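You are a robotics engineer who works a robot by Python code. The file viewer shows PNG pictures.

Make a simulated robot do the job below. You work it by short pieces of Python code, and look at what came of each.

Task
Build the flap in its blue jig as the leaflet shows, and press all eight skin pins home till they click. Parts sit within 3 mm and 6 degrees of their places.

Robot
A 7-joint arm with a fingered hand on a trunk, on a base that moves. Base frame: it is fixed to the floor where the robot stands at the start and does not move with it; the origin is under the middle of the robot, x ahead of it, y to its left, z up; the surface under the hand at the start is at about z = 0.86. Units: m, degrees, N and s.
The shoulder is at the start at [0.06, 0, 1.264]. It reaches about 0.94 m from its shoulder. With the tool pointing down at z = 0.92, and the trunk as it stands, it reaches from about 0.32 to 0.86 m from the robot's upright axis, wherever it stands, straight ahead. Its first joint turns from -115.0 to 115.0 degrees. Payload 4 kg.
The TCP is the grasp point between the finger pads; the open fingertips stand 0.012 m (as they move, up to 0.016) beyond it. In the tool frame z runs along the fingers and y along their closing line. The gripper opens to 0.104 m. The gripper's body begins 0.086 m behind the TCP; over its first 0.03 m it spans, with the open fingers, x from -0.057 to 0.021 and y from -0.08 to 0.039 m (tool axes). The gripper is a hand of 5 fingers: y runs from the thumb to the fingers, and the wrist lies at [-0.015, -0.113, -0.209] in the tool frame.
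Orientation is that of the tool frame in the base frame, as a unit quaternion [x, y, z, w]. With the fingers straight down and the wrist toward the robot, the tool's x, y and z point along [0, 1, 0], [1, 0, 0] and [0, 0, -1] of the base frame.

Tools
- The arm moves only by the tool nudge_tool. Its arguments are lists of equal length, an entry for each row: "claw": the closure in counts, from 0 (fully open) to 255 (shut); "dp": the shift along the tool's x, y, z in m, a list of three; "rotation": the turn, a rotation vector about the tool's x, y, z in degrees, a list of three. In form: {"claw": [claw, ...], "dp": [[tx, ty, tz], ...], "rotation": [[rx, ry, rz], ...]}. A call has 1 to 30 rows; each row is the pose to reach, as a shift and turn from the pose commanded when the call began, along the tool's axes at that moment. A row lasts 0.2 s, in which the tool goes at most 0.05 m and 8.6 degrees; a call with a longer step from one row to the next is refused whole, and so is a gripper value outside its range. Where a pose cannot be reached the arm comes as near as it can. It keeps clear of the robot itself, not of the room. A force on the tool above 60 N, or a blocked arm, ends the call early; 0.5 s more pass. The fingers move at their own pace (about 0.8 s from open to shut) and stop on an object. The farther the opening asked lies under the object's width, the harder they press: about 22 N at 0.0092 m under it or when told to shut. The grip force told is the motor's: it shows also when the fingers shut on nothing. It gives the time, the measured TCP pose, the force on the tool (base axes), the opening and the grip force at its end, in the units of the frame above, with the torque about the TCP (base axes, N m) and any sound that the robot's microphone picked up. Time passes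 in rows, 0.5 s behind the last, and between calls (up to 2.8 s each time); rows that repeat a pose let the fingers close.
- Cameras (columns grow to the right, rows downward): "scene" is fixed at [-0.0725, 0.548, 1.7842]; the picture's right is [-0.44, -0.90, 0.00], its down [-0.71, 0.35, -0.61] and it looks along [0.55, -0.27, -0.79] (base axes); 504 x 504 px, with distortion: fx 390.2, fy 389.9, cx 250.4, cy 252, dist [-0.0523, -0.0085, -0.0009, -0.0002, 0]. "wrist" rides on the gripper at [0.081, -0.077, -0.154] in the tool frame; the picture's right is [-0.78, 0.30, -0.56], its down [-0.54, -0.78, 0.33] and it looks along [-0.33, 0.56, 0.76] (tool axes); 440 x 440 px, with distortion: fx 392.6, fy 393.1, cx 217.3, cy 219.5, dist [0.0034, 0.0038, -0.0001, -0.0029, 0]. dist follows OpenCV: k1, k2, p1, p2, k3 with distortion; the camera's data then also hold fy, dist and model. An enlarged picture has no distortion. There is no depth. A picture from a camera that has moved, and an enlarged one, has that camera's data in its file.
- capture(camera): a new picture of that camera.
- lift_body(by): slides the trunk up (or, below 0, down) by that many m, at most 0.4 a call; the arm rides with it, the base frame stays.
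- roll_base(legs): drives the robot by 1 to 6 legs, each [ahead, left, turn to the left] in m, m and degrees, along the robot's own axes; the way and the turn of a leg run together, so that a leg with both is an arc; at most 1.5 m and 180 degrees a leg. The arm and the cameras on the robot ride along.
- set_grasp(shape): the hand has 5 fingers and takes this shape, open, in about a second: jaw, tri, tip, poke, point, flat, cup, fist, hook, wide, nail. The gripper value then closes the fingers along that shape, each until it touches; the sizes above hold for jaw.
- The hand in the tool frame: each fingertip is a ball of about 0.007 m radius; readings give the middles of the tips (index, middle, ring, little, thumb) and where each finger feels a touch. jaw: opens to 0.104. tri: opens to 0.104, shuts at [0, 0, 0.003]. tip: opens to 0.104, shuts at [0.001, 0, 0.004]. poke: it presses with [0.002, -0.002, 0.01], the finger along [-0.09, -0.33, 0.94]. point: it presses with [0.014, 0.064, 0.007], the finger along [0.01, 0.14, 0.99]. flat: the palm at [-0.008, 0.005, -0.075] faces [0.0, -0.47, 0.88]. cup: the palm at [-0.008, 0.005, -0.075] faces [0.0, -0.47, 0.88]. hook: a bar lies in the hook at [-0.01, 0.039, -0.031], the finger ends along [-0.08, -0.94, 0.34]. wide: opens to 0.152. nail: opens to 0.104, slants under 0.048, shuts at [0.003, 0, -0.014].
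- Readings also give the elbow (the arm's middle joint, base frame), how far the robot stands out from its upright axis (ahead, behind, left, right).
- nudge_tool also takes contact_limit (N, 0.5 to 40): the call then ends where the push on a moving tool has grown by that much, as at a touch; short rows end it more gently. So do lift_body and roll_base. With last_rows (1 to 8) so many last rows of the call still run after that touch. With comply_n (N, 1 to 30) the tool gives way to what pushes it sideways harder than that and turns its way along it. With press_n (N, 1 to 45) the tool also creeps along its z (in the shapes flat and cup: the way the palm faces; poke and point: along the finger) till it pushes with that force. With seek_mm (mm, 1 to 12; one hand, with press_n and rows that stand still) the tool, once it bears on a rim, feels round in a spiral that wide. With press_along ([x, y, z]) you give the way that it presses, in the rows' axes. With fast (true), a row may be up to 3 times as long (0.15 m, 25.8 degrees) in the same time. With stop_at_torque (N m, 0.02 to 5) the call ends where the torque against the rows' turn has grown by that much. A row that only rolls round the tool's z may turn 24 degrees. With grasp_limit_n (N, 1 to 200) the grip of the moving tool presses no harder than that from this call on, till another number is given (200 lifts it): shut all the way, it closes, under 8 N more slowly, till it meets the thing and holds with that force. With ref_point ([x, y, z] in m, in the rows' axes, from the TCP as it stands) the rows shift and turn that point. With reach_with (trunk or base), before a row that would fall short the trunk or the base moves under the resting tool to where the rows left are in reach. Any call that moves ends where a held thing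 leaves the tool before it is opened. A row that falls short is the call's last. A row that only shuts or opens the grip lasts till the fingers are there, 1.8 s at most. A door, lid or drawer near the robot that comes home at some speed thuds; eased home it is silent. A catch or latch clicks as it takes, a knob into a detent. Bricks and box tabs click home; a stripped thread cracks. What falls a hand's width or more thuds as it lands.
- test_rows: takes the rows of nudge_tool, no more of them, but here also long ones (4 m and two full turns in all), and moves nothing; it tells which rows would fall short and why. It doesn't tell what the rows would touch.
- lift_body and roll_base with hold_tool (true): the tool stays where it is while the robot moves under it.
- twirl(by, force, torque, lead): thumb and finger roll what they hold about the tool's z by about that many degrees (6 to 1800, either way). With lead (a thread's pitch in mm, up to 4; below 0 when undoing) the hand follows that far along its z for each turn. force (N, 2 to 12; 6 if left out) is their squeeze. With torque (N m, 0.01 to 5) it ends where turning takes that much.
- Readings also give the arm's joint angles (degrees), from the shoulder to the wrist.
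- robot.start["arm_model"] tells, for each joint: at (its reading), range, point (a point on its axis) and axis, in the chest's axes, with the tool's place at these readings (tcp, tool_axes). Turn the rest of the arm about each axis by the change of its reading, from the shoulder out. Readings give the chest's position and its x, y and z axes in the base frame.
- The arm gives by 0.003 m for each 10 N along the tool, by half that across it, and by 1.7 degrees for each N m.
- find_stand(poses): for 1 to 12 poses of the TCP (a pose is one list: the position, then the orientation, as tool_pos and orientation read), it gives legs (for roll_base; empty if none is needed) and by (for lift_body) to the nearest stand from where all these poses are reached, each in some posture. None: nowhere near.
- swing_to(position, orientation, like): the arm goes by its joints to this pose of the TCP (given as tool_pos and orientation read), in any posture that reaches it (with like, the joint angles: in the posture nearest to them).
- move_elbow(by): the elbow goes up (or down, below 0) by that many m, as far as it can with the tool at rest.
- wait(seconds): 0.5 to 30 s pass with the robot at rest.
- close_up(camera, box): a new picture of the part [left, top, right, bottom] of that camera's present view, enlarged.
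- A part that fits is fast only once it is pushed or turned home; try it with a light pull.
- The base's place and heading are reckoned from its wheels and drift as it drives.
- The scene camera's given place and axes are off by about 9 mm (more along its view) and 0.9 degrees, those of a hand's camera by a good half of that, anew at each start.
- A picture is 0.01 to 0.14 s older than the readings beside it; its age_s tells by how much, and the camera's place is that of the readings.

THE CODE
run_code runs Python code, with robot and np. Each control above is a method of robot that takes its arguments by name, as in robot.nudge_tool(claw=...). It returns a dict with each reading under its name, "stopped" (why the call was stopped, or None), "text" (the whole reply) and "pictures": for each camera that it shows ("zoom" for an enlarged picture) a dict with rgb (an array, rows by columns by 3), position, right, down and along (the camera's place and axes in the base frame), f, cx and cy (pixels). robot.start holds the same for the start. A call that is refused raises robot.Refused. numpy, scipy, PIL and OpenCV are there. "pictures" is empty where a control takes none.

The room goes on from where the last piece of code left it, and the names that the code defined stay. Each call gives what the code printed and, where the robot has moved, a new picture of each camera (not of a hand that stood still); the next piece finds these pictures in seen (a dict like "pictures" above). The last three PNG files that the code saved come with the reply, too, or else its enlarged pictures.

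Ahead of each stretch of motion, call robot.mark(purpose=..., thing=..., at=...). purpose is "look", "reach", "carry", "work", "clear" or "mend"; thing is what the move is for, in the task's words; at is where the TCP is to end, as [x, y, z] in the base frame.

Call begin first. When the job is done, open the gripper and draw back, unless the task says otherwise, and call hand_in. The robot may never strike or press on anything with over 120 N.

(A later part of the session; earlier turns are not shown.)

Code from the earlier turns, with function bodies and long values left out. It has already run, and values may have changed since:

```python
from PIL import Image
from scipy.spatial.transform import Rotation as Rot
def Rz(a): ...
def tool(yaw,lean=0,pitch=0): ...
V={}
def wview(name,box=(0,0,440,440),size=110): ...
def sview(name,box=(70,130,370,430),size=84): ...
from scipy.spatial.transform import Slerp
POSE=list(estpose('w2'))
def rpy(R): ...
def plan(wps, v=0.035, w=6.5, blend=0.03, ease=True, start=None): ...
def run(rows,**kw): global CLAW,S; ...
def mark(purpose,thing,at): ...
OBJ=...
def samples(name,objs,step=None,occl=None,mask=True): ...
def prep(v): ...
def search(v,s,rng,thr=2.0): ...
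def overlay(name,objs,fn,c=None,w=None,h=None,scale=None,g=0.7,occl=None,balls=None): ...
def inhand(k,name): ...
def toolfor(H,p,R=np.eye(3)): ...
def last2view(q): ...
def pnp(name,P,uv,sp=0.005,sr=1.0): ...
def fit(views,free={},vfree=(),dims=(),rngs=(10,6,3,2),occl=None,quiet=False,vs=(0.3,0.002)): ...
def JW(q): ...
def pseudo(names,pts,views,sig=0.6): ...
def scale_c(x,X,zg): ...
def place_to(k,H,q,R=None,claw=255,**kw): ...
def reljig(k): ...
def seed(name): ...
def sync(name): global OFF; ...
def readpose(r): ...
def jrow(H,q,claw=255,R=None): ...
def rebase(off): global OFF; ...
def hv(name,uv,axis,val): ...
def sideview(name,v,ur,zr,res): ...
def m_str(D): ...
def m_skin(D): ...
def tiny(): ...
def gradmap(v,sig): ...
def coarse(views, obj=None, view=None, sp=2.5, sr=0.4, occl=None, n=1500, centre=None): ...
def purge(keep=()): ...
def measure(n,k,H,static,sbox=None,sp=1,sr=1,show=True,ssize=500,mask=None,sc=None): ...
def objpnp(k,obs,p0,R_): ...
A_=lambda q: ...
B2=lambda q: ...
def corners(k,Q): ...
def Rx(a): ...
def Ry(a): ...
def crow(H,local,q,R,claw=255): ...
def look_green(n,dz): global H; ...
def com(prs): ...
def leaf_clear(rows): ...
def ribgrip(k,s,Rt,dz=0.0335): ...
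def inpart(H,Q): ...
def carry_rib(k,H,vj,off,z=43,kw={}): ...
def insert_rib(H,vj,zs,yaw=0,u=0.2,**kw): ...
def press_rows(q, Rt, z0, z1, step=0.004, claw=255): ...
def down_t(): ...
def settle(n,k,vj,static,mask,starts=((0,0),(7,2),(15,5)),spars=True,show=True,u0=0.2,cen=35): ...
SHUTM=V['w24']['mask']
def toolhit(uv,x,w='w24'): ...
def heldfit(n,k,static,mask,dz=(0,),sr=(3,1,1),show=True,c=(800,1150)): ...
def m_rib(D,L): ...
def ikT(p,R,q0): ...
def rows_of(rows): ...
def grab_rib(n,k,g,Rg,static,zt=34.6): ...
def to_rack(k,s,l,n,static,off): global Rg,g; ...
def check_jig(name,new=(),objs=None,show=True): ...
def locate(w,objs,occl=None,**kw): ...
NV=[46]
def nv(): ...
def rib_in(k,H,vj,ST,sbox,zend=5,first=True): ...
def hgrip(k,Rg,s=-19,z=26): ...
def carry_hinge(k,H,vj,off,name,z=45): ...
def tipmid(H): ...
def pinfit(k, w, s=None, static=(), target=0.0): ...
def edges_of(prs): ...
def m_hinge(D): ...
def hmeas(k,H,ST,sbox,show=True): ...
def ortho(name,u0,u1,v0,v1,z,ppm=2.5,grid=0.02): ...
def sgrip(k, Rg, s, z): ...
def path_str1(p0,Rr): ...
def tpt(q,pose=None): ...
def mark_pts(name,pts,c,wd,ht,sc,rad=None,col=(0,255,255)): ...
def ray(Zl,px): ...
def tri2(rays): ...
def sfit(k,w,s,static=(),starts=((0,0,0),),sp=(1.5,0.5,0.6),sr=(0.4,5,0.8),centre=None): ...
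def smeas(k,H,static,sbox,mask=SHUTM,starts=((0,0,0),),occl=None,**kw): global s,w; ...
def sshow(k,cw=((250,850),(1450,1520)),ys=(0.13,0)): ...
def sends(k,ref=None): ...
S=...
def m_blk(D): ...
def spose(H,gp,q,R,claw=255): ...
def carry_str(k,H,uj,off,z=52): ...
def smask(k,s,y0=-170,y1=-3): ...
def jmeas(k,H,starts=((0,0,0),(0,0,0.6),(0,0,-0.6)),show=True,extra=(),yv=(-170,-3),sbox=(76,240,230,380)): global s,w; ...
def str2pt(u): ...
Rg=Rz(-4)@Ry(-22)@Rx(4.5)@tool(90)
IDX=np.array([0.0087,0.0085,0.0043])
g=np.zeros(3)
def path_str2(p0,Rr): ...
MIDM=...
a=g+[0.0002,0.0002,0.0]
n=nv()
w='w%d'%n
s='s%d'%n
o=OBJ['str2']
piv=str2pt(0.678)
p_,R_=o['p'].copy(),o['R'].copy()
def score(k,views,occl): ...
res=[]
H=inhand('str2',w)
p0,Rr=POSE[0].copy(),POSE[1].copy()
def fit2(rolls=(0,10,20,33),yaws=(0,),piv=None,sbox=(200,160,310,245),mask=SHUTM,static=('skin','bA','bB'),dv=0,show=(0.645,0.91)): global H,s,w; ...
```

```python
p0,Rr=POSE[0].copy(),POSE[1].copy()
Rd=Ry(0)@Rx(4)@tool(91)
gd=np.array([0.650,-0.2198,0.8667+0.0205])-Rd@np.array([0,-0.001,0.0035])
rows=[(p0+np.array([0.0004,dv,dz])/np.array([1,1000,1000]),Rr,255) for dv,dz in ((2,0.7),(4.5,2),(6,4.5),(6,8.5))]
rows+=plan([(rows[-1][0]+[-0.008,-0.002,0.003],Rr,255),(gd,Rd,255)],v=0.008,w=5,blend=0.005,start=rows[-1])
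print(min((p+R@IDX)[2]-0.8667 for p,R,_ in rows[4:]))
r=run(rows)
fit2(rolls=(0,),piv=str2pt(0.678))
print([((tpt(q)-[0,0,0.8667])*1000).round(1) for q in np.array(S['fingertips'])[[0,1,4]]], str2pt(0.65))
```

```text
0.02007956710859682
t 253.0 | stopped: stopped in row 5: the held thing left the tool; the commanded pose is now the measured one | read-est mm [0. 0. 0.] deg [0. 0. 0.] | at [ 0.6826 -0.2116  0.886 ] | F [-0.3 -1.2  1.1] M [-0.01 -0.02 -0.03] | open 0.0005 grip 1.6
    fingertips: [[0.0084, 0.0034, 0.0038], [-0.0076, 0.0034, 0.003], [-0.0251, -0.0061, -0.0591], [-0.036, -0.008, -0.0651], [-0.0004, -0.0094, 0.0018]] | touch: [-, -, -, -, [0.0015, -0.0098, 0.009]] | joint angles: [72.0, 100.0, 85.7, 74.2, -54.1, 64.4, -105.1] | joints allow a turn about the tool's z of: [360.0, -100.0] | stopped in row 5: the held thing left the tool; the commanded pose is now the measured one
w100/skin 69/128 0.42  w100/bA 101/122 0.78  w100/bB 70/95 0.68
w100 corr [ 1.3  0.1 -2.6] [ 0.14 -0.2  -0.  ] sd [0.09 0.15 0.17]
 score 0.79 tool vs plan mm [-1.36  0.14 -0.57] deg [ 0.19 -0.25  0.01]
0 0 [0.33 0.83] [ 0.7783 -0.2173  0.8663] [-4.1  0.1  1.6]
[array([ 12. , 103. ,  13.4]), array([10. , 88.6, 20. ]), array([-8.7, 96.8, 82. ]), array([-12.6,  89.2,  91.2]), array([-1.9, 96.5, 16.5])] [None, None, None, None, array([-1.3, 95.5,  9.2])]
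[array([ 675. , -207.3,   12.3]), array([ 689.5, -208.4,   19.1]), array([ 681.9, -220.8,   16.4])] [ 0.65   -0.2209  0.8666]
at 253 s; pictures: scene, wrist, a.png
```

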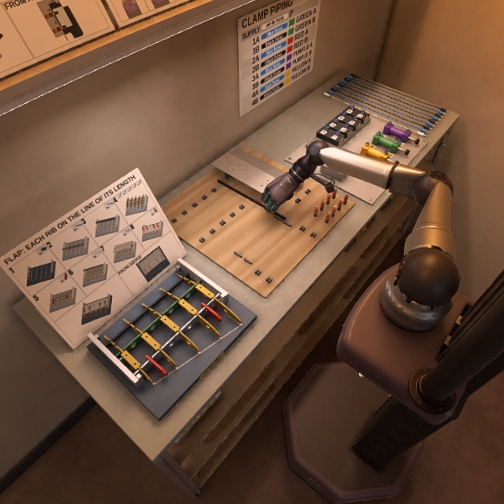

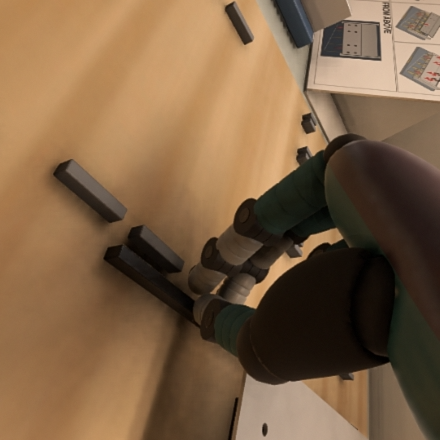

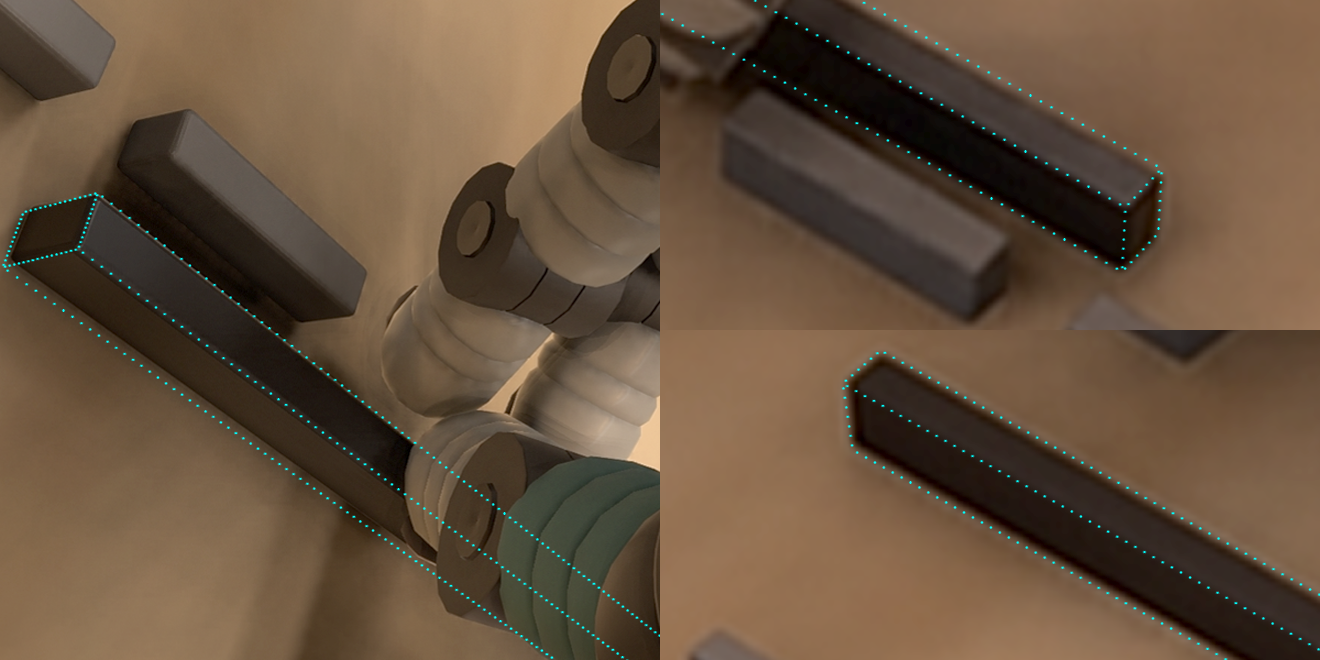

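```python
o=OBJ['str2']; o['R']=Rz(91.55); o['p']=np.array([0.7784,-0.2167,0.8667])
fit({w:['str2'],s:['str2']},free={'str2':((1,1,0.1),(0.05,0.05,0.5))},rngs=(5,3,2),occl=['skin','bB'])
mark('reach','second stringer',(0.65,-0.22,0.886))
p0,Rr=POSE[0].copy(),POSE[1].copy()
gd=str2pt(0.650)+[0,0,0.0205]-Rd@np.array([0,-0.001,0.0035])
rows=plan([(p0+[-0.002,0,0.008],Rr,255,0.005),(p0+[-0.014,-0.004,0.009],Rr,255),(gd,Rd,255)],v=0.008,w=5,blend=0.004)
print([round((p+R@IDX)[2]-0.8667,4) for p,R,_ in rows])
r=run(rows,grasp_limit_n=5)
w='w%d'%nv(); wview(w); V[w]['mask']=SHUTM; locate(w,['skin','bA','bB','str2'],sp=1); sync(w); H=inhand('str2',w)
print(inpart(H,S['fingertips'])); overlay(w,['skin','bA','bB','str2'],'a.png',scale=0.5)
```

```text
w100/str2 97/153 0.73  s100/str2 326/362 0.53
str2 p [ 778.46 -216.39  866.65] rot [-0.01 -0.01 91.76] sd [0.14 0.11 0.09] [0.05 0.04 0.05]
[np.float64(0.0146), np.float64(0.0195), np.float64(0.0207), np.float64(0.0211), np.float64(0.0208), np.float64(0.0206), np.float64(0.0204), np.float64(0.0203), np.float64(0.0203)]
t 255.4 | stopped: None | read-est mm [-1.2 -0.9  0.2] deg [-0.11  0.1  -0.07] | at [ 0.65   -0.2196  0.8907] | F [-0.7 -0.8  0.5] M [-0.01  0.04 -0.02] | open 0.0004 grip 5.1
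    fingertips: [[0.0083, 0.0025, 0.0022], [-0.0085, 0.0014, 0.0032], [-0.0247, -0.0049, -0.064], [-0.0369, -0.0067, -0.0693], [-0.0002, -0.0066, 0.0024]] | joint angles: [62.1, 95.0, 81.9, 60.2, -49.4, 84.8, -98.5] | joints allow a turn about the tool's z of: [80.0, -80.0]
w101/skin 60/110 0.36  w101/bA 84/94 0.59  w101/bB 20/26 0.93  w101/str2 76/93 0.42
w101 corr [ 2.1  1.1 -3.6] [ 0.26 -0.11  0.25] sd [0.13 0.33 0.41]
 score 0.79 tool vs plan mm [-0.31  0.17 -0.51] deg [ 0.15 -0.05  0.11]
[array([  3.7, 137.1,  21.5]), array([  2.5, 120.3,  20.5]), array([ -8.9, 104.4,  87.1]), array([-11.2,  92.2,  92.3]), array([ -5.5, 128.7,  20.7])]
at 255 s; pictures: scene, wrist, a.png
```

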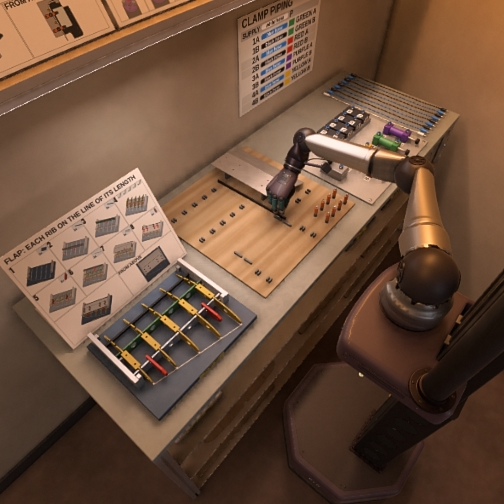

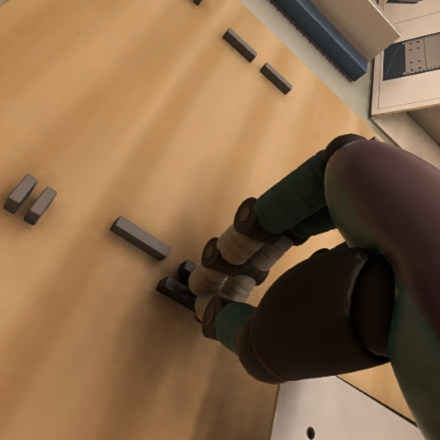

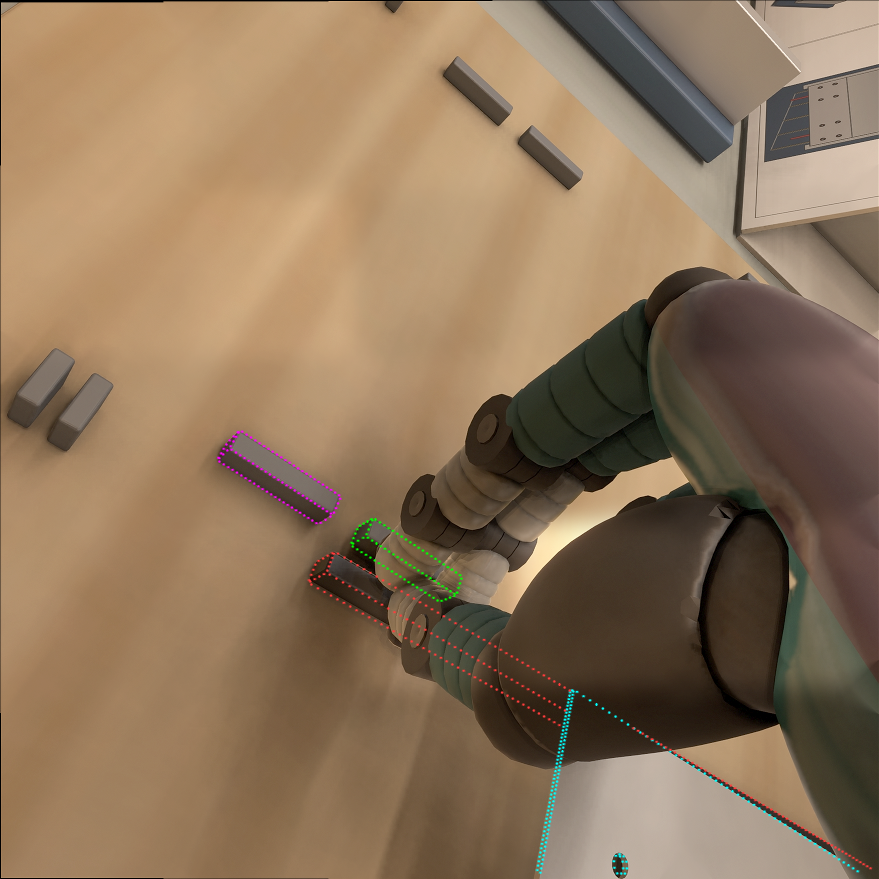

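```python
mark('work','second stringer',(0.552,-0.251,0.886))
p0,Rr=POSE[0].copy(),POSE[1].copy()
r=run([(p0+[0,0.0012,-0.002],Rr,255),(p0+[0,0.0014,-0.0042],Rr,255)])
r=run([(POSE[0],Rr,255)]*3,press_n=2.5,press_along=down_t())
fit2(rolls=(0,10,-10),piv=str2pt(0.678))
```

```text
t 256.2 | stopped: None | read-est mm [ 0.7  1.5 -0.7] deg [-0.25  0.14 -0.18] | at [ 0.6497 -0.218   0.886 ] | F [ 0.1 -0.3  0.3] M [ 0.01 -0.    0.02] | open 0.0004 grip 4.5
    fingertips: [[0.0083, 0.0025, 0.0022], [-0.0085, 0.0014, 0.0032], [-0.0247, -0.0049, -0.064], [-0.0369, -0.0067, -0.0693], [-0.0002, -0.0066, 0.0024]] | joint angles: [62.1, 95.3, 81.6, 60.5, -49.5, 84.3, -98.6] | joints allow a turn about the tool's z of: [80.0, -80.0]
t 256.9 | stopped: None | read-est mm [0. 0. 0.] deg [0. 0. 0.] | at [ 0.6499 -0.2171  0.8854] | F [0.2 0.5 2.8] M [-0.01 -0.04  0.02] | open 0.001 grip 5.0
    mean force: [-0.14, 0.18, 0.71] | fingertips: [[0.0083, 0.0025, 0.0022], [-0.0095, 0.0021, 0.0027], [-0.0247, -0.0049, -0.064], [-0.0369, -0.0067, -0.0693], [-0.0002, -0.0066, 0.0024]] | touch: [-, [-0.01, -0.0012, 0.007], -, -, -] | joint angles: [62.0, 95.4, 81.5, 60.3, -49.5, 84.2, -98.8] | joints allow a turn about the tool's z of: [80.0, -80.0]
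w102/skin 63/103 0.40  w102/bA 84/98 0.60  w102/bB 19/21 0.93
w102 corr [ 1.2  0.6 -3.8] [-0.21 -0.04  0.01] sd [0.11 0.25 0.32]
 score 0.76 tool vs plan mm [-0.73 -0.48 -0.87] deg [-0.22 -0.1   0.02]
0 0 [0.64 0.81] [ 0.778  -0.2173  0.8664] [-4.   0.1  1.6]
0 10 [0.69 0.62] [ 0.7783 -0.2167  0.8663] [0.5 0.3 1.6]
0 -10 [0.67 0.85] [ 0.7781 -0.2177  0.8664] [-7.5 -0.1  1.5]
[array([  4.2, 137.2,  16.6]), array([  3.7, 119.4,  16.1]), array([-16.3, 104.4,  80.1]), array([-19.2,  92.2,  85. ]), array([ -4.8, 128.8,  14.7])] [None, array([  1.3, 118.9,  11.2]), None, None, None]
at 257 s; pictures: scene, wrist, a.png
```

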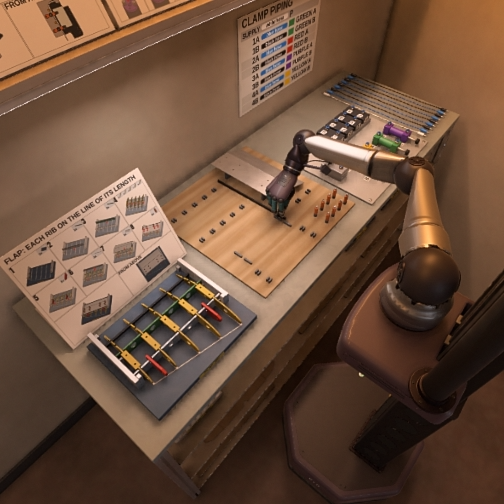

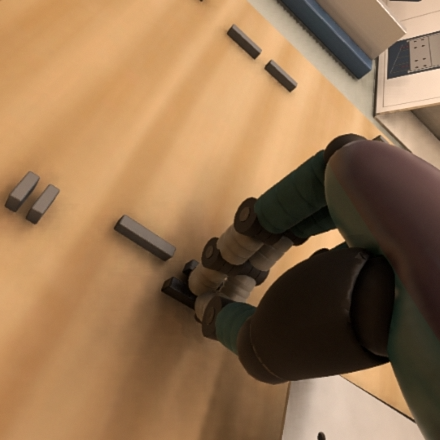

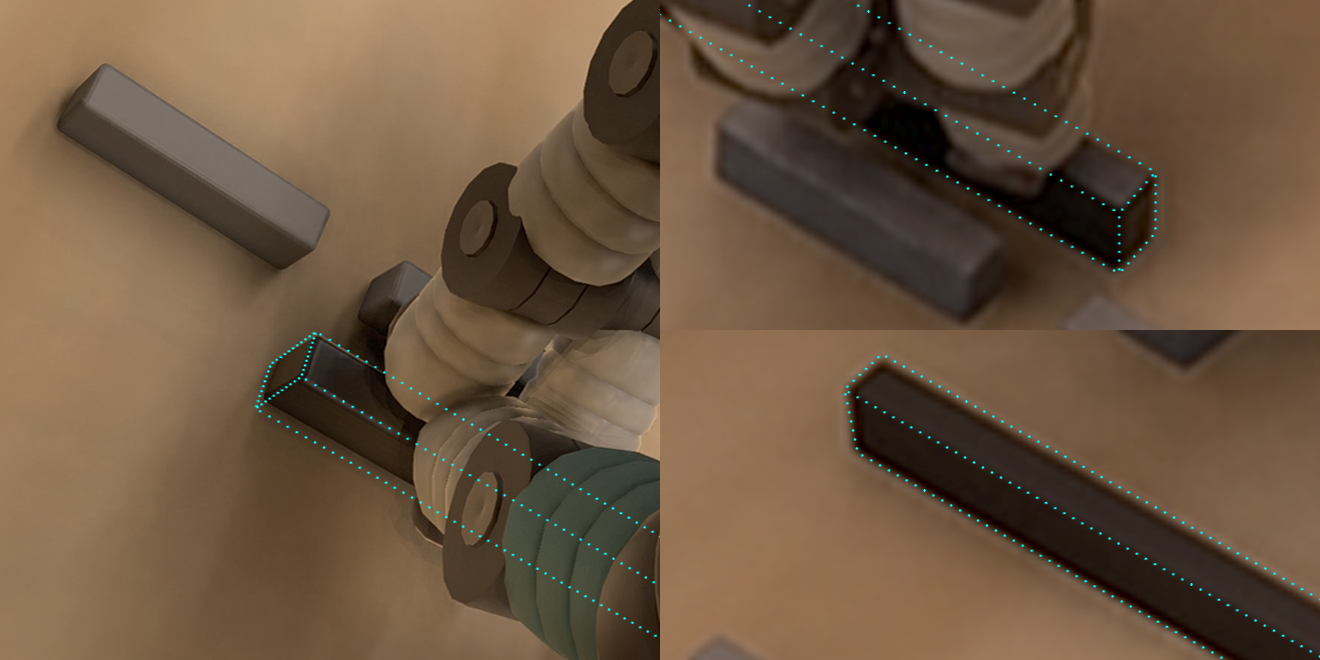

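```python
p0,Rr=POSE[0].copy(),POSE[1].copy(); pD=p0.copy(); c0=OBJ['str2']['p'].copy()
rows=[(p0+np.array([-1,-0.38,0])*d/1000,Rz(d*0.08)@Rr,255) for d in (2,6,11,16,21,25)]
r=run(rows,press_n=2.5,press_along=down_t())
def str2line(sbox=(200,160,320,250),guess=None,show=True):
    global s
    o=OBJ['str2']; s='s%d'%nv(); sview(s,sbox); V[s]['mask']=[]; res=[]
    for p_,ya in guess:
        o['p']=np.array([p_[0],p_[1],0.8667]); o['R']=Rz(ya)
        coarse({s:['str2']},obj='str2',sp=(2,2,0.01),sr=(0.01,0.01,1),occl=['skin','bB','bA'],n=800); fit({s:['str2']},free={'str2':((1,1,0.05),(0.05,0.05,0.5))},rngs=(5,3,2),occl=['skin','bB','bA'],quiet=True)
        sc=score('str2',(s,),['skin','bB','bA']); res.append((sum(sc),o['p'].copy(),o['R'].copy())); print(np.round(sc,2),o['p'],rpy(o['R']).round(1))
    _,o['p'],o['R']=max(res,key=lambda x:x[0]); purge([s])
    if show: overlay(s,['str2'],'a.png',o['p'],640,420,1.8)
str2line(guess=[((0.7784,-0.2165),91.6),((0.7534,-0.2205),93.6),((0.7534,-0.223),93.6),((0.7534,-0.219),94.6)])
```

```text
t 258.6 | stopped: None | read-est mm [0. 0. 0.] deg [0. 0. 0.] | at [ 0.6245 -0.2285  0.884 ] | F [-0.3  1.2 -0.5] M [-0.01 -0.07  0.02] | open 0.001 grip 5.1
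    fingertips: [[0.0076, 0.0028, 0.0025], [-0.0088, 0.0021, 0.0029], [-0.0247, -0.0049, -0.064], [-0.0369, -0.0067, -0.0693], [0.0005, -0.0067, 0.0012]] | joint angles: [65.5, 94.9, 80.5, 63.9, -49.6, 84.9, -100.3] | joints allow a turn about the tool's z of: [80.0, -80.0]
[0.63] [ 0.7768 -0.2163  0.8667] [-0.   0.  91.7]
[0.61] [ 0.7544 -0.217   0.8667] [-0.   0.  91.7]
[0.61] [ 0.7543 -0.217   0.8667] [-0.   0.  91.7]
[0.6] [ 0.7544 -0.217   0.8667] [-0.   0.  91.7]
at 259 s; pictures: scene, wrist, a.png
```

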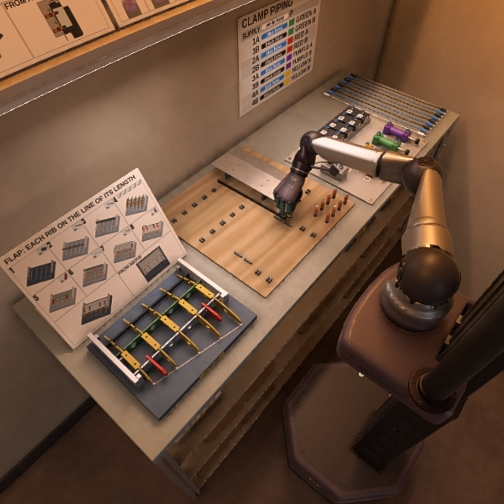

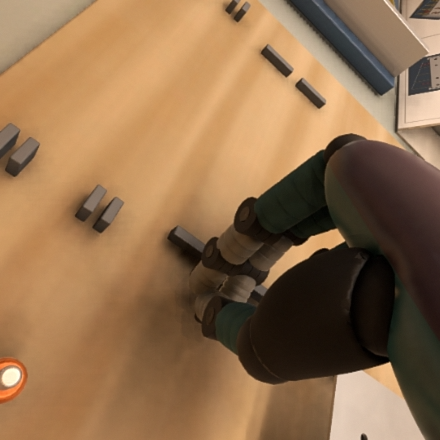

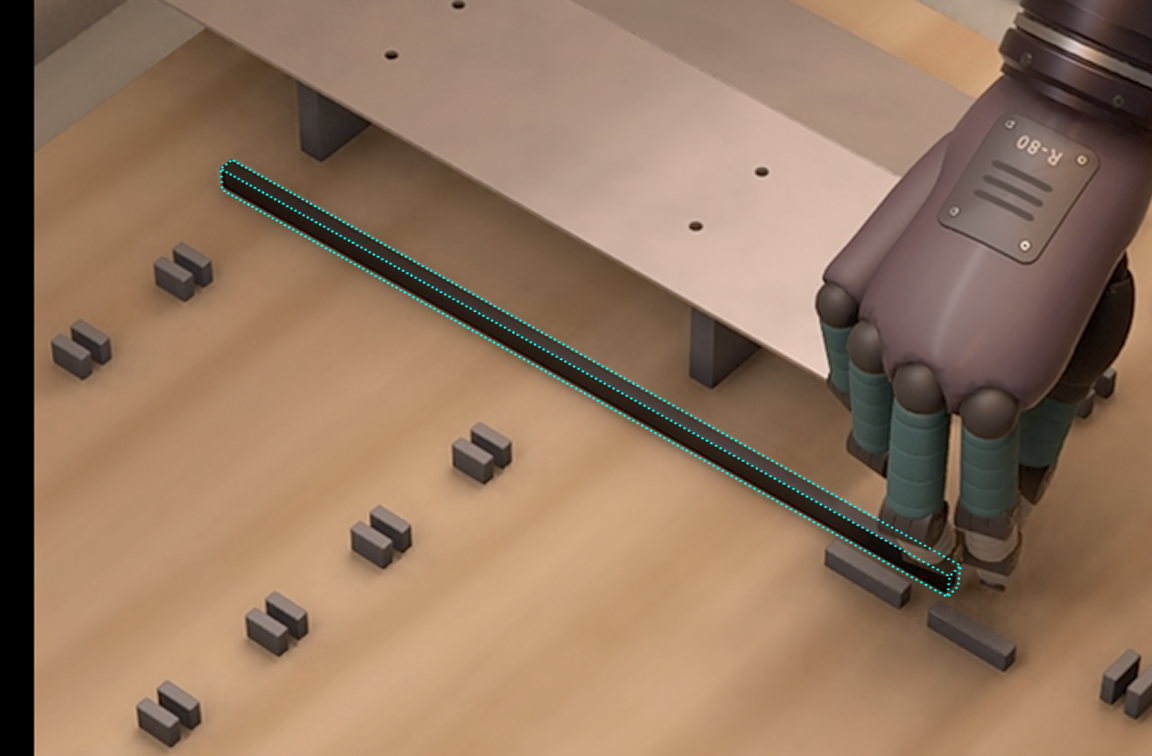

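```python
o=OBJ['str2']; o['p']=np.array([0.7775,-0.2163,0.8667]); o['R']=Rz(91.7)
rebase(np.array([0.0018,0.0007,-0.003]))
Rp=Rz(-2)@Ry(-28)@Rx(1)@tool(90); IDO=np.array([0.0089,0.0268,0.004])
gp0=np.array([0.6745,-0.1935,0.8667+0.0092])-Rp@IDO
for q in (IDO,(-0.0084,0.026,0.0043),(0,-0.0267,0.0024),(0.001,-0.036,-0.0194),(0.004,-0.039,-0.031)): print(((gp0+Rp@np.array(q)-[0,0,0.8667])*1000).round(1))
mark('reach','second stringer',gp0)
p0,Rr=POSE[0].copy(),POSE[1].copy(); sl=Slerp([0,1],Rot.from_matrix([Rr,Rp]))
rows=plan([(p0+[-0.001,-0.001,0.011],Rr,255,0.007),(np.array([0.645,gp0[1],0.905]),sl(0.6).as_matrix(),175),(gp0+[-0.014,0,0.017],Rp,160),(gp0+[-0.002,0,0.002],Rp,160,0.007)],v=0.012,w=5,blend=0.004)
t=robot.test_rows(**rows_of(rows))['text']; print(len(rows),t.split('\n')[0])
if t.startswith('every'):
    r=run(rows,grasp_limit_n=8)
    w='w%d'%nv(); wview(w); V[w]['mask']=MIDM; locate(w,['skin','bA','bB','str2'],sp=1.5); sync(w)
    print([((tpt(q)-[0,0,0.8667])*1000).round(1) for q in np.array(S['fingertips'])[[0,1,4]]]); overlay(w,['skin','bA','bB','str2'],'a.png',scale=0.5)
```

```text
[ 674.5 -193.5    9.2]
[ 689.9 -194.8   17. ]
[ 680.2 -247.3   14. ]
[ 668.8 -256.5   32.6]
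[ 660.6 -259.5   41.4]
12 every row is in reach
t 261.4 | stopped: None | read-est mm [-1.4  0.  -0.6] deg [ 0.12 -0.03  0.25] | at [ 0.6778 -0.2206  0.8852] | F [-0.6  0.8 -0.4] M [ 0.    0.01 -0.01] | open 0.0388 grip 0.2
    fingertips: [[0.0082, 0.0258, 0.0044], [-0.0082, 0.0265, 0.0039], [-0.0251, -0.0076, -0.0562], [-0.0361, -0.0076, -0.062], [0.0004, -0.027, 0.0029]] | joint angles: [75.8, 100.1, 84.6, 79.5, -56.9, 59.0, -108.6] | joints allow a turn about the tool's z of: [360.0, -110.0]
w104/skin 32/45 0.09  w104/bA 97/117 0.65  w104/bB 56/90 1.04  w104/str2 72/131 0.62
w104 corr [ 2.1  1.  -2.6] [-0.36 -0.23 -0.24] sd [0.13 0.27 0.24]
 score 0.77 tool vs plan mm [-0.85  0.89 -0.42] deg [-0.23 -0.23 -0.08]
[array([ 672.5, -193.7,   10.6]), array([ 686.7, -193.4,   18.8]), array([ 677.2, -246.7,   15. ])]
at 261 s; pictures: scene, wrist, a.png
```

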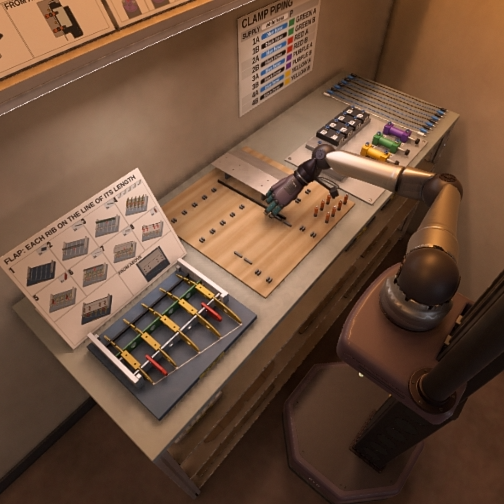

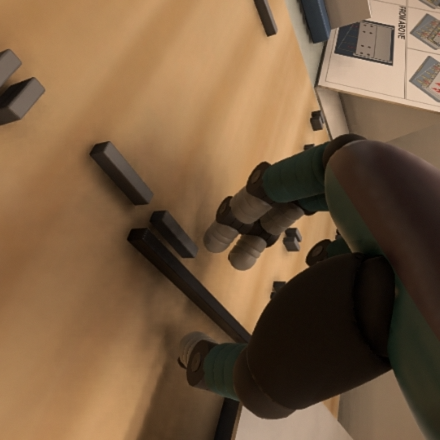

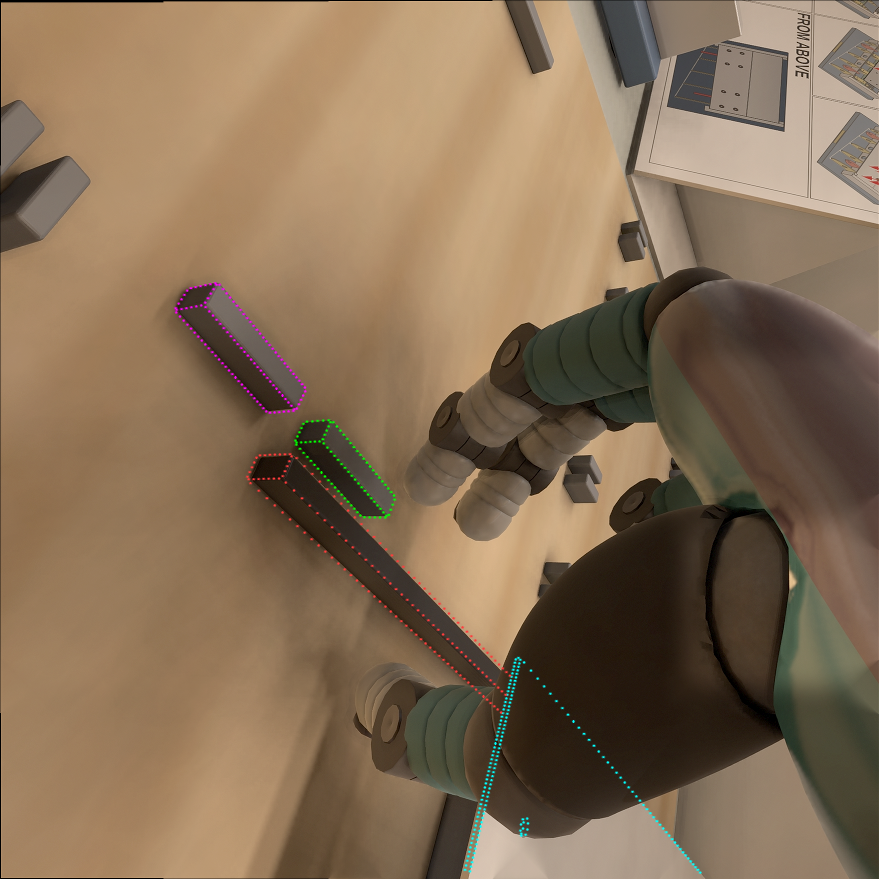

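```python
mark('work','second stringer',POSE[0]+[0.0025,-0.035,-0.002])
p0,Rr=POSE[0].copy(),POSE[1].copy()
r=run([(p0+np.array(d)/1000,Rr,160) for d in ((2.3,-1,-1.5),(2.6,-6,-2),(2.6,-12,-2),(2.6,-16,-2),(2.6,-19,-2))])
fit2(rolls=(0,10,20),yaws=(0,1),piv=str2pt(0.857),mask=MIDM)
print([((tpt(q)-[0,0,0.8667])*1000).round(1) for q in np.array(S['fingertips'])[[0,1,4]]])
```

```text
t 262.9 | stopped: None | read-est mm [-0.1 -0.8  0.5] deg [0.34 0.2  0.33] | at [ 0.6795 -0.2387  0.8828] | F [ 0.  -0.7 -0.2] M [-0.    0.01  0.02] | open 0.0389 grip 0.1
    fingertips: [[0.0087, 0.0273, 0.0036], [-0.0082, 0.0265, 0.0039], [-0.0251, -0.0076, -0.0562], [-0.0361, -0.0076, -0.062], [0.0004, -0.027, 0.0029]] | joint angles: [75.5, 100.7, 85.8, 75.8, -56.6, 61.6, -111.0] | joints allow a turn about the tool's z of: [360.0, -100.0]
w105/skin 47/62 0.30  w105/bA 98/111 0.30  w105/bB 57/68 0.42
w105 corr [ 1.8 -0.4 -1.9] [0.21 0.14 0.1 ] sd [0.09 0.45 0.3 ]
 score 0.9 tool vs plan mm [-0.07 -1.51  1.11] deg [0.59 0.33 0.37]
0 0 [0.41 0.6 ] [ 0.7774 -0.2189  0.8668] [7.6 0.  1.7]
0 10 [0.38 0.69] [ 0.7774 -0.2182  0.8668] [12.5  0.1  1.9]
0 20 [0.86 0.46] [ 0.7783 -0.2173  0.8677] [23.4  0.4  1.6]
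1 0 [0.44 0.6 ] [ 0.7774 -0.2189  0.8668] [ 7.  -0.1  1.9]
1 10 [0.38 0.71] [ 0.7773 -0.2182  0.8668] [12.3  0.1  1.9]
1 20 [0.56 0.48] [ 0.7786 -0.2168  0.8672] [21.8  0.3  1.7]
[array([ 10.8, 104.1,   5.6]), array([12.3, 89.1, 13.3]), array([  4.3, 104.1,  82.4]), array([ 7.9, 97.1, 92.1]), array([-38. ,  99.8,  30.4])] []
[array([ 674. , -212.6,   10.5]), array([ 689.1, -213.9,   18.2]), array([ 679.9, -267.1,   13.8])]
at 263 s; pictures: scene, wrist, a.png
```

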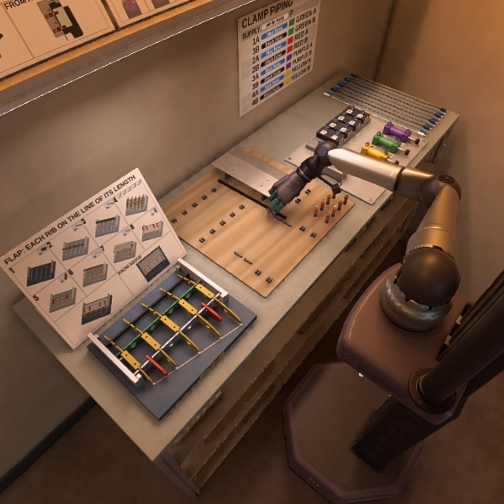

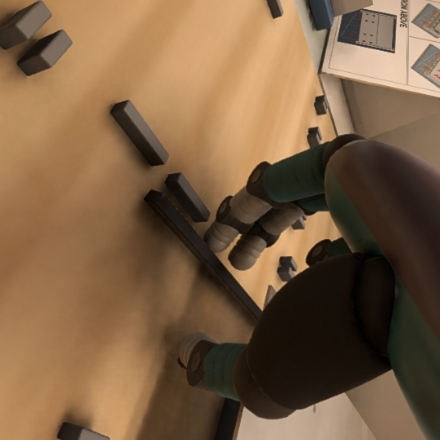

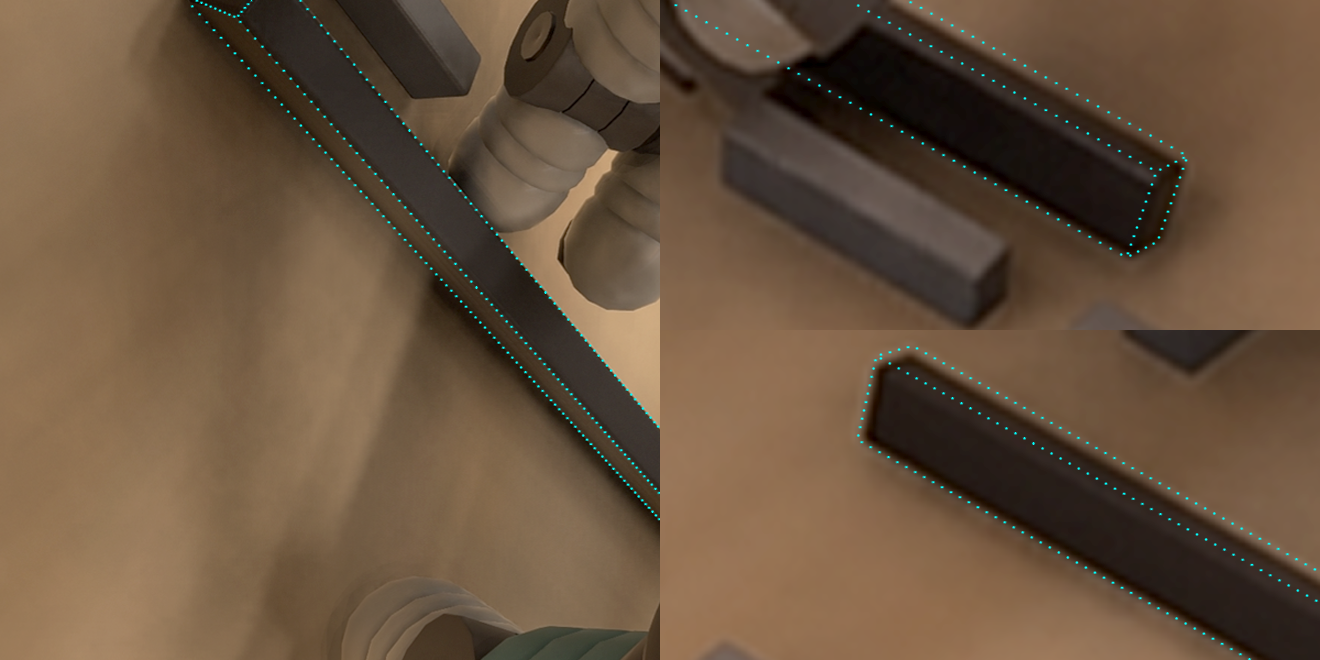

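```python
mark('mend','second stringer',(0.677,-0.147,0.878))
p0,Rr=POSE[0].copy(),POSE[1].copy()
Rt=Rz(1)@Ry(-6)@Rx(3)@tool(90); THO=np.array([0.0004,-0.058,0.0023])
gt=np.array([0.677,-0.2025,0.8667+0.0085])-Rt@THO; print(gt)
sl=Slerp([0,1],Rot.from_matrix([Rr,Rt]))
rows=[(p0+[0,0.003,0.0003],Rr,160),(p0+[0,0.007,0.002],Rr,160)]
rows+=plan([(p0+[-0.003,0.011,0.010],Rr,160,0.007),(p0+[-0.011,0.025,0.016],Rr,140),(np.array([0.668,-0.165,0.899]),sl(0.45).as_matrix(),40,0.016),(gt+[-0.001,0,0.015],Rt,0),(gt+[0,0,0.003],Rt,0,0.007)],v=0.012,w=5,blend=0.003,start=rows[-1])
for p,R,c in rows:
    y=-(0.007+0.051*(255-c)/255); print(c,((p+R@np.array([0,y,0.0023])-[0,0,0.8667])*1000).round(0),((p+R@np.array([0.004,0.6*(y+0.0085)-0.0265,-0.02])-[0,0,0.8667])*1000).round(0),((p+R@np.array([0.0087,-y,0.004])-[0,0,0.8667])*1000).round(0))
t=robot.test_rows(**rows_of(rows))['text']; print(len(rows),t.split('\n')[0]); tiny()
```

```text
[ 0.6758 -0.1447  0.8805]
160 [ 680. -263.   15.] [ 666. -274.   32.] [ 674. -211.   10.]
160 [ 680. -259.   17.] [ 666. -270.   34.] [ 674. -207.   12.]
160 [ 679. -258.   19.] [ 665. -269.   37.] [ 673. -206.   15.]
159 [ 677. -255.   25.] [ 662. -266.   42.] [ 671. -202.   20.]
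146 [ 671. -248.   29.] [ 657. -258.   46.] [ 666. -190.   24.]
123 [ 669. -240.   30.] [ 655. -248.   48.] [ 663. -173.   26.]
93 [ 669. -231.   30.] [ 656. -237.   48.] [ 662. -152.   27.]
63 [ 669. -222.   29.] [ 657. -225.   48.] [ 662. -131.   27.]
36 [ 669. -214.   28.] [ 659. -216.   48.] [ 661. -112.   27.]
21 [ 672. -209.   26.] [ 664. -210.   47.] [ 663. -101.   27.]
5 [ 675. -204.   24.] [ 668. -204.   46.] [665. -90.  27.]
0 [ 677. -202.   19.] [ 670. -202.   41.] [666. -87.  23.]
0 [ 677. -202.   14.] [ 671. -202.   36.] [666. -87.  17.]
0 [ 677. -202.   12.] [ 671. -202.   33.] [666. -87.  15.]
14 every row is in reach
at 263 s; pictures: scene, wrist, a.png
```

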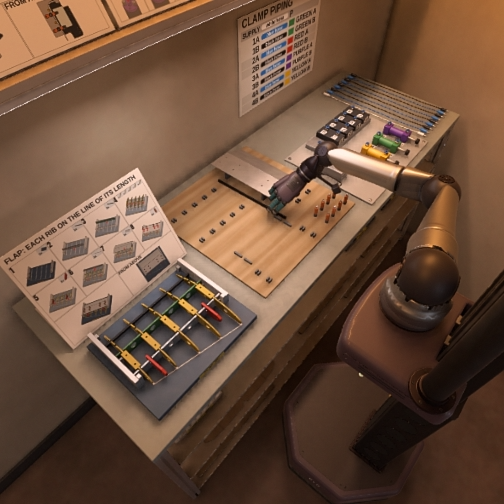

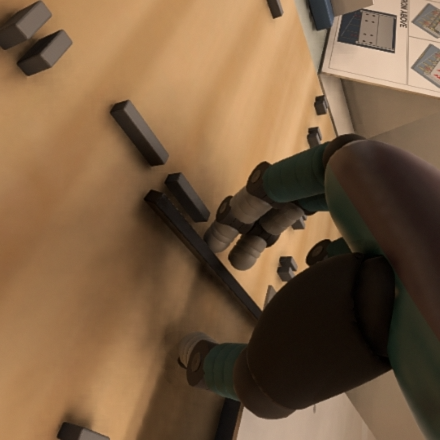

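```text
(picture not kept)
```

```python
r=run(rows)
o['p']=np.array([0.7775,-0.2165,0.8667]); o['R']=Rz(91.7)
OPENT=[[(1758,660),(1480,540),(1320,500),(1000,620),(880,740),(900,900),(1050,960),(1080,1100),(900,1380),(600,1580),(580,1758),(1758,1758)]]
n=nv(); w='w%d'%n; s='s%d'%n; wview(w); V[w]['mask']=OPENT; seed(w); sview(s,(200,160,310,245)); V[s]['mask']=[]
tips=[tpt(q) for q in S['fingertips']]
a=mark_pts(s,tips,tpt((0,-0.03,-0.01)),300,300,3,0.007)
Image.fromarray(np.hstack([overlay(w,['bA','bB','str2','skin'],None,scale=0.512)[:900],a])).save('a.png')
```

```text
t 266.1 | stopped: None | read-est mm [-0.8  1.3 -0.5] deg [-0.12 -0.43 -0.45] | at [ 0.6758 -0.1447  0.8835] | F [0.  0.3 1.1] M [-0.    0.01 -0.04] | open 0.0973 grip 0.0
    fingertips: [[0.0095, 0.0562, 0.0028], [-0.0089, 0.0594, 0.0038], [-0.0251, -0.0076, -0.0562], [-0.0361, -0.0076, -0.062], [0.0013, -0.0603, 0.0019]] | joint angles: [60.4, 94.5, 80.8, 71.0, -50.7, 71.0, -93.2] | joints allow a turn about the tool's z of: [60.0, -100.0]
at 269 s; pictures: scene, wrist, a.png
```

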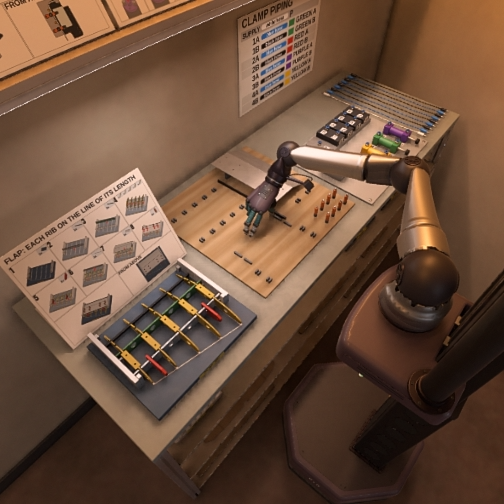

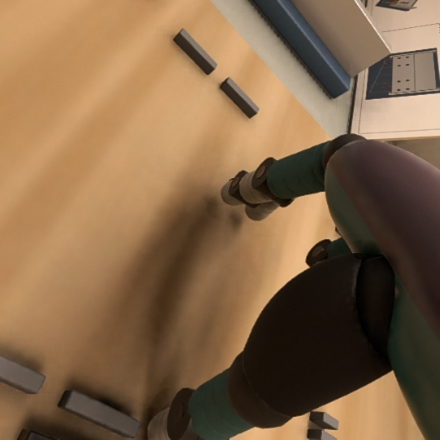

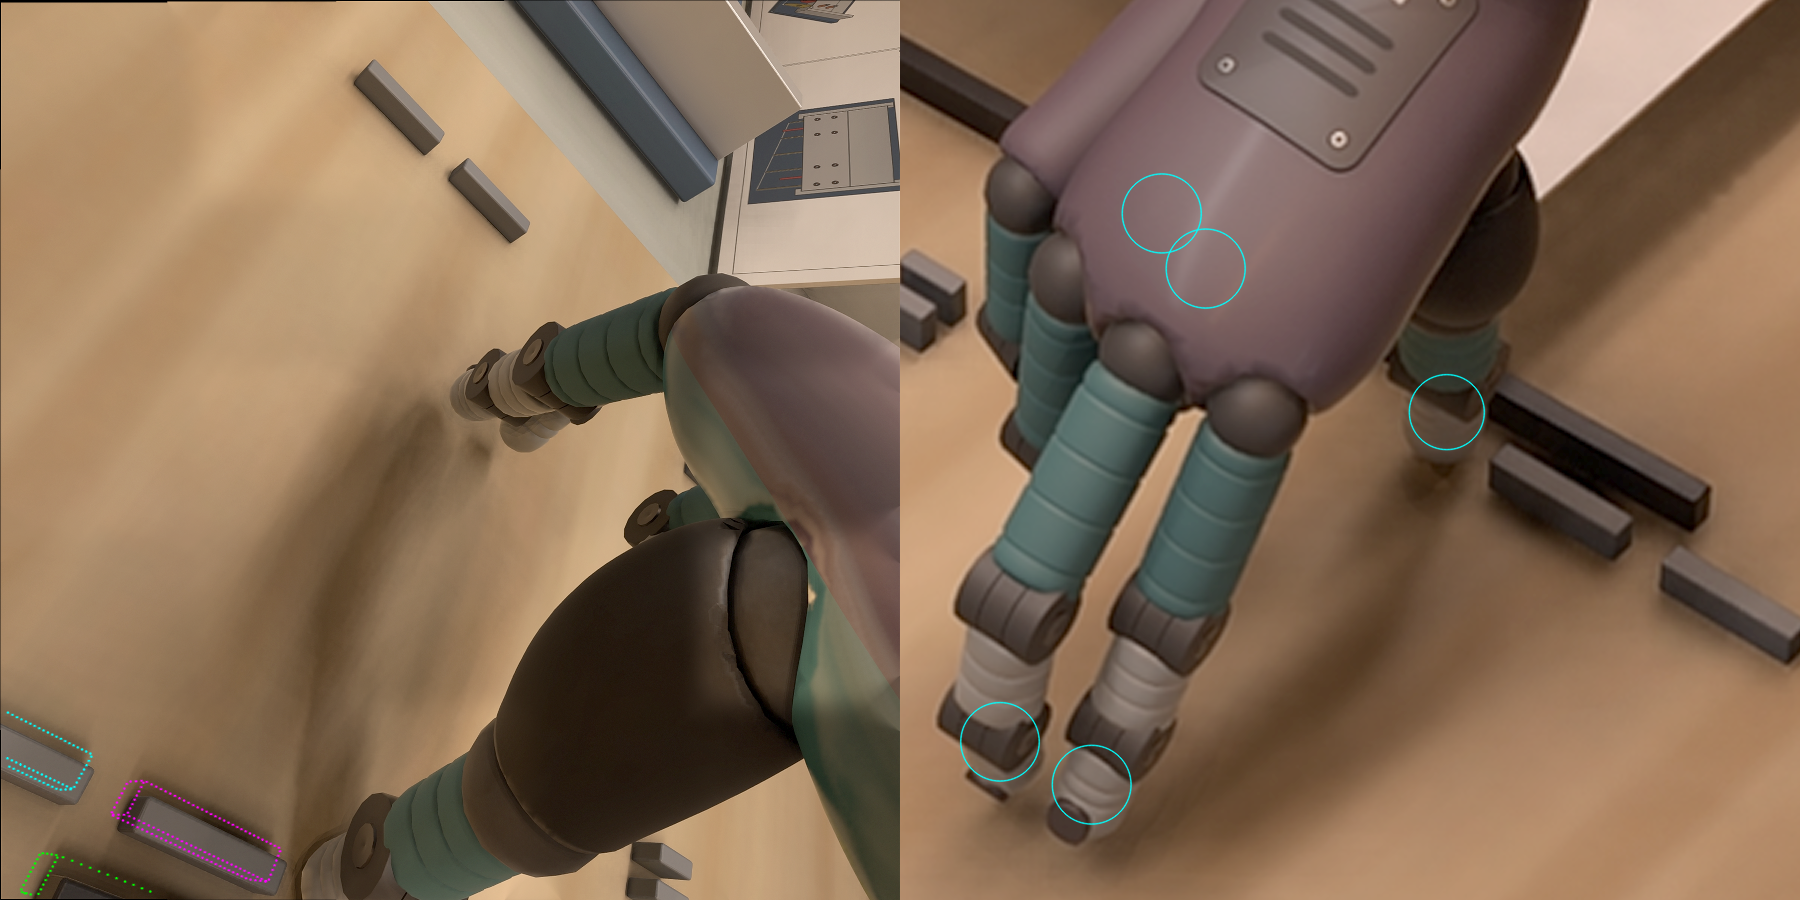

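```python
locate(w,['bA','bB','str2'],sp=2); sync(w)
th=tpt(S['fingertips'][4])-[0,0,0.8667]; print(th*1000)
mark('work','second stringer',POSE[0]+[0,-0.025,-0.003])
p0,Rr=POSE[0].copy(),POSE[1].copy(); d=np.array([0.676-th[0],0,0.0083-th[2]]); print(d)
dv=-0.2165+0.0089-0.003-th[1]; print(dv)
r=run([(p0+d*0.7,Rr,0),(p0+d+[0,dv*0.35,0],Rr,0),(p0+d+[0,dv*0.75,0],Rr,0),(p0+d+[0,dv,0],Rr,0)])
s='s%d'%nv(); sview(s,(200,160,310,245)); V[s]['mask']=[]
Image.fromarray(np.vstack([np.hstack([overlay(x,['str2'],None,o['p']+o['R']@np.array([0,y,0]),110,55,6) for y in (0.125,-0.133)]) for x in ('s%d'%(NV[0]-1),s)])).save('a.png')
```

```text
w106/bA 50/60 0.44  w106/bB 102/120 0.83  w106/str2 13/19 0.95
w106 corr [ 1.9 -0.2 -3.2] [ 0.44  0.   -0.19] sd [0.26 0.2  0.74]
 score 0.79 tool vs plan mm [-0.45  1.69 -2.23] deg [ 0.26 -0.38 -0.61]
[ 675.0653 -203.1144    9.1797]
[ 0.0009  0.     -0.0009]
-0.007485620203233123
t 269.6 | stopped: None | read-est mm [ 0.7 -0.7  0.2] deg [-0.38 -0.05  0.16] | at [ 0.6763 -0.1505  0.8804] | F [-0.5 -0.2  0.8] M [0.01 0.02 0.01] | open 0.0973 grip 0.0
    fingertips: [[0.0095, 0.0562, 0.0028], [-0.008, 0.0595, 0.0041], [-0.0251, -0.0076, -0.0562], [-0.0361, -0.0076, -0.062], [0.0013, -0.0603, 0.0019]] | joint angles: [60.3, 94.6, 80.7, 69.9, -50.4, 71.6, -94.2] | joints allow a turn about the tool's z of: [70.0, -100.0]
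at 270 s; pictures: scene, wrist, a.png
```

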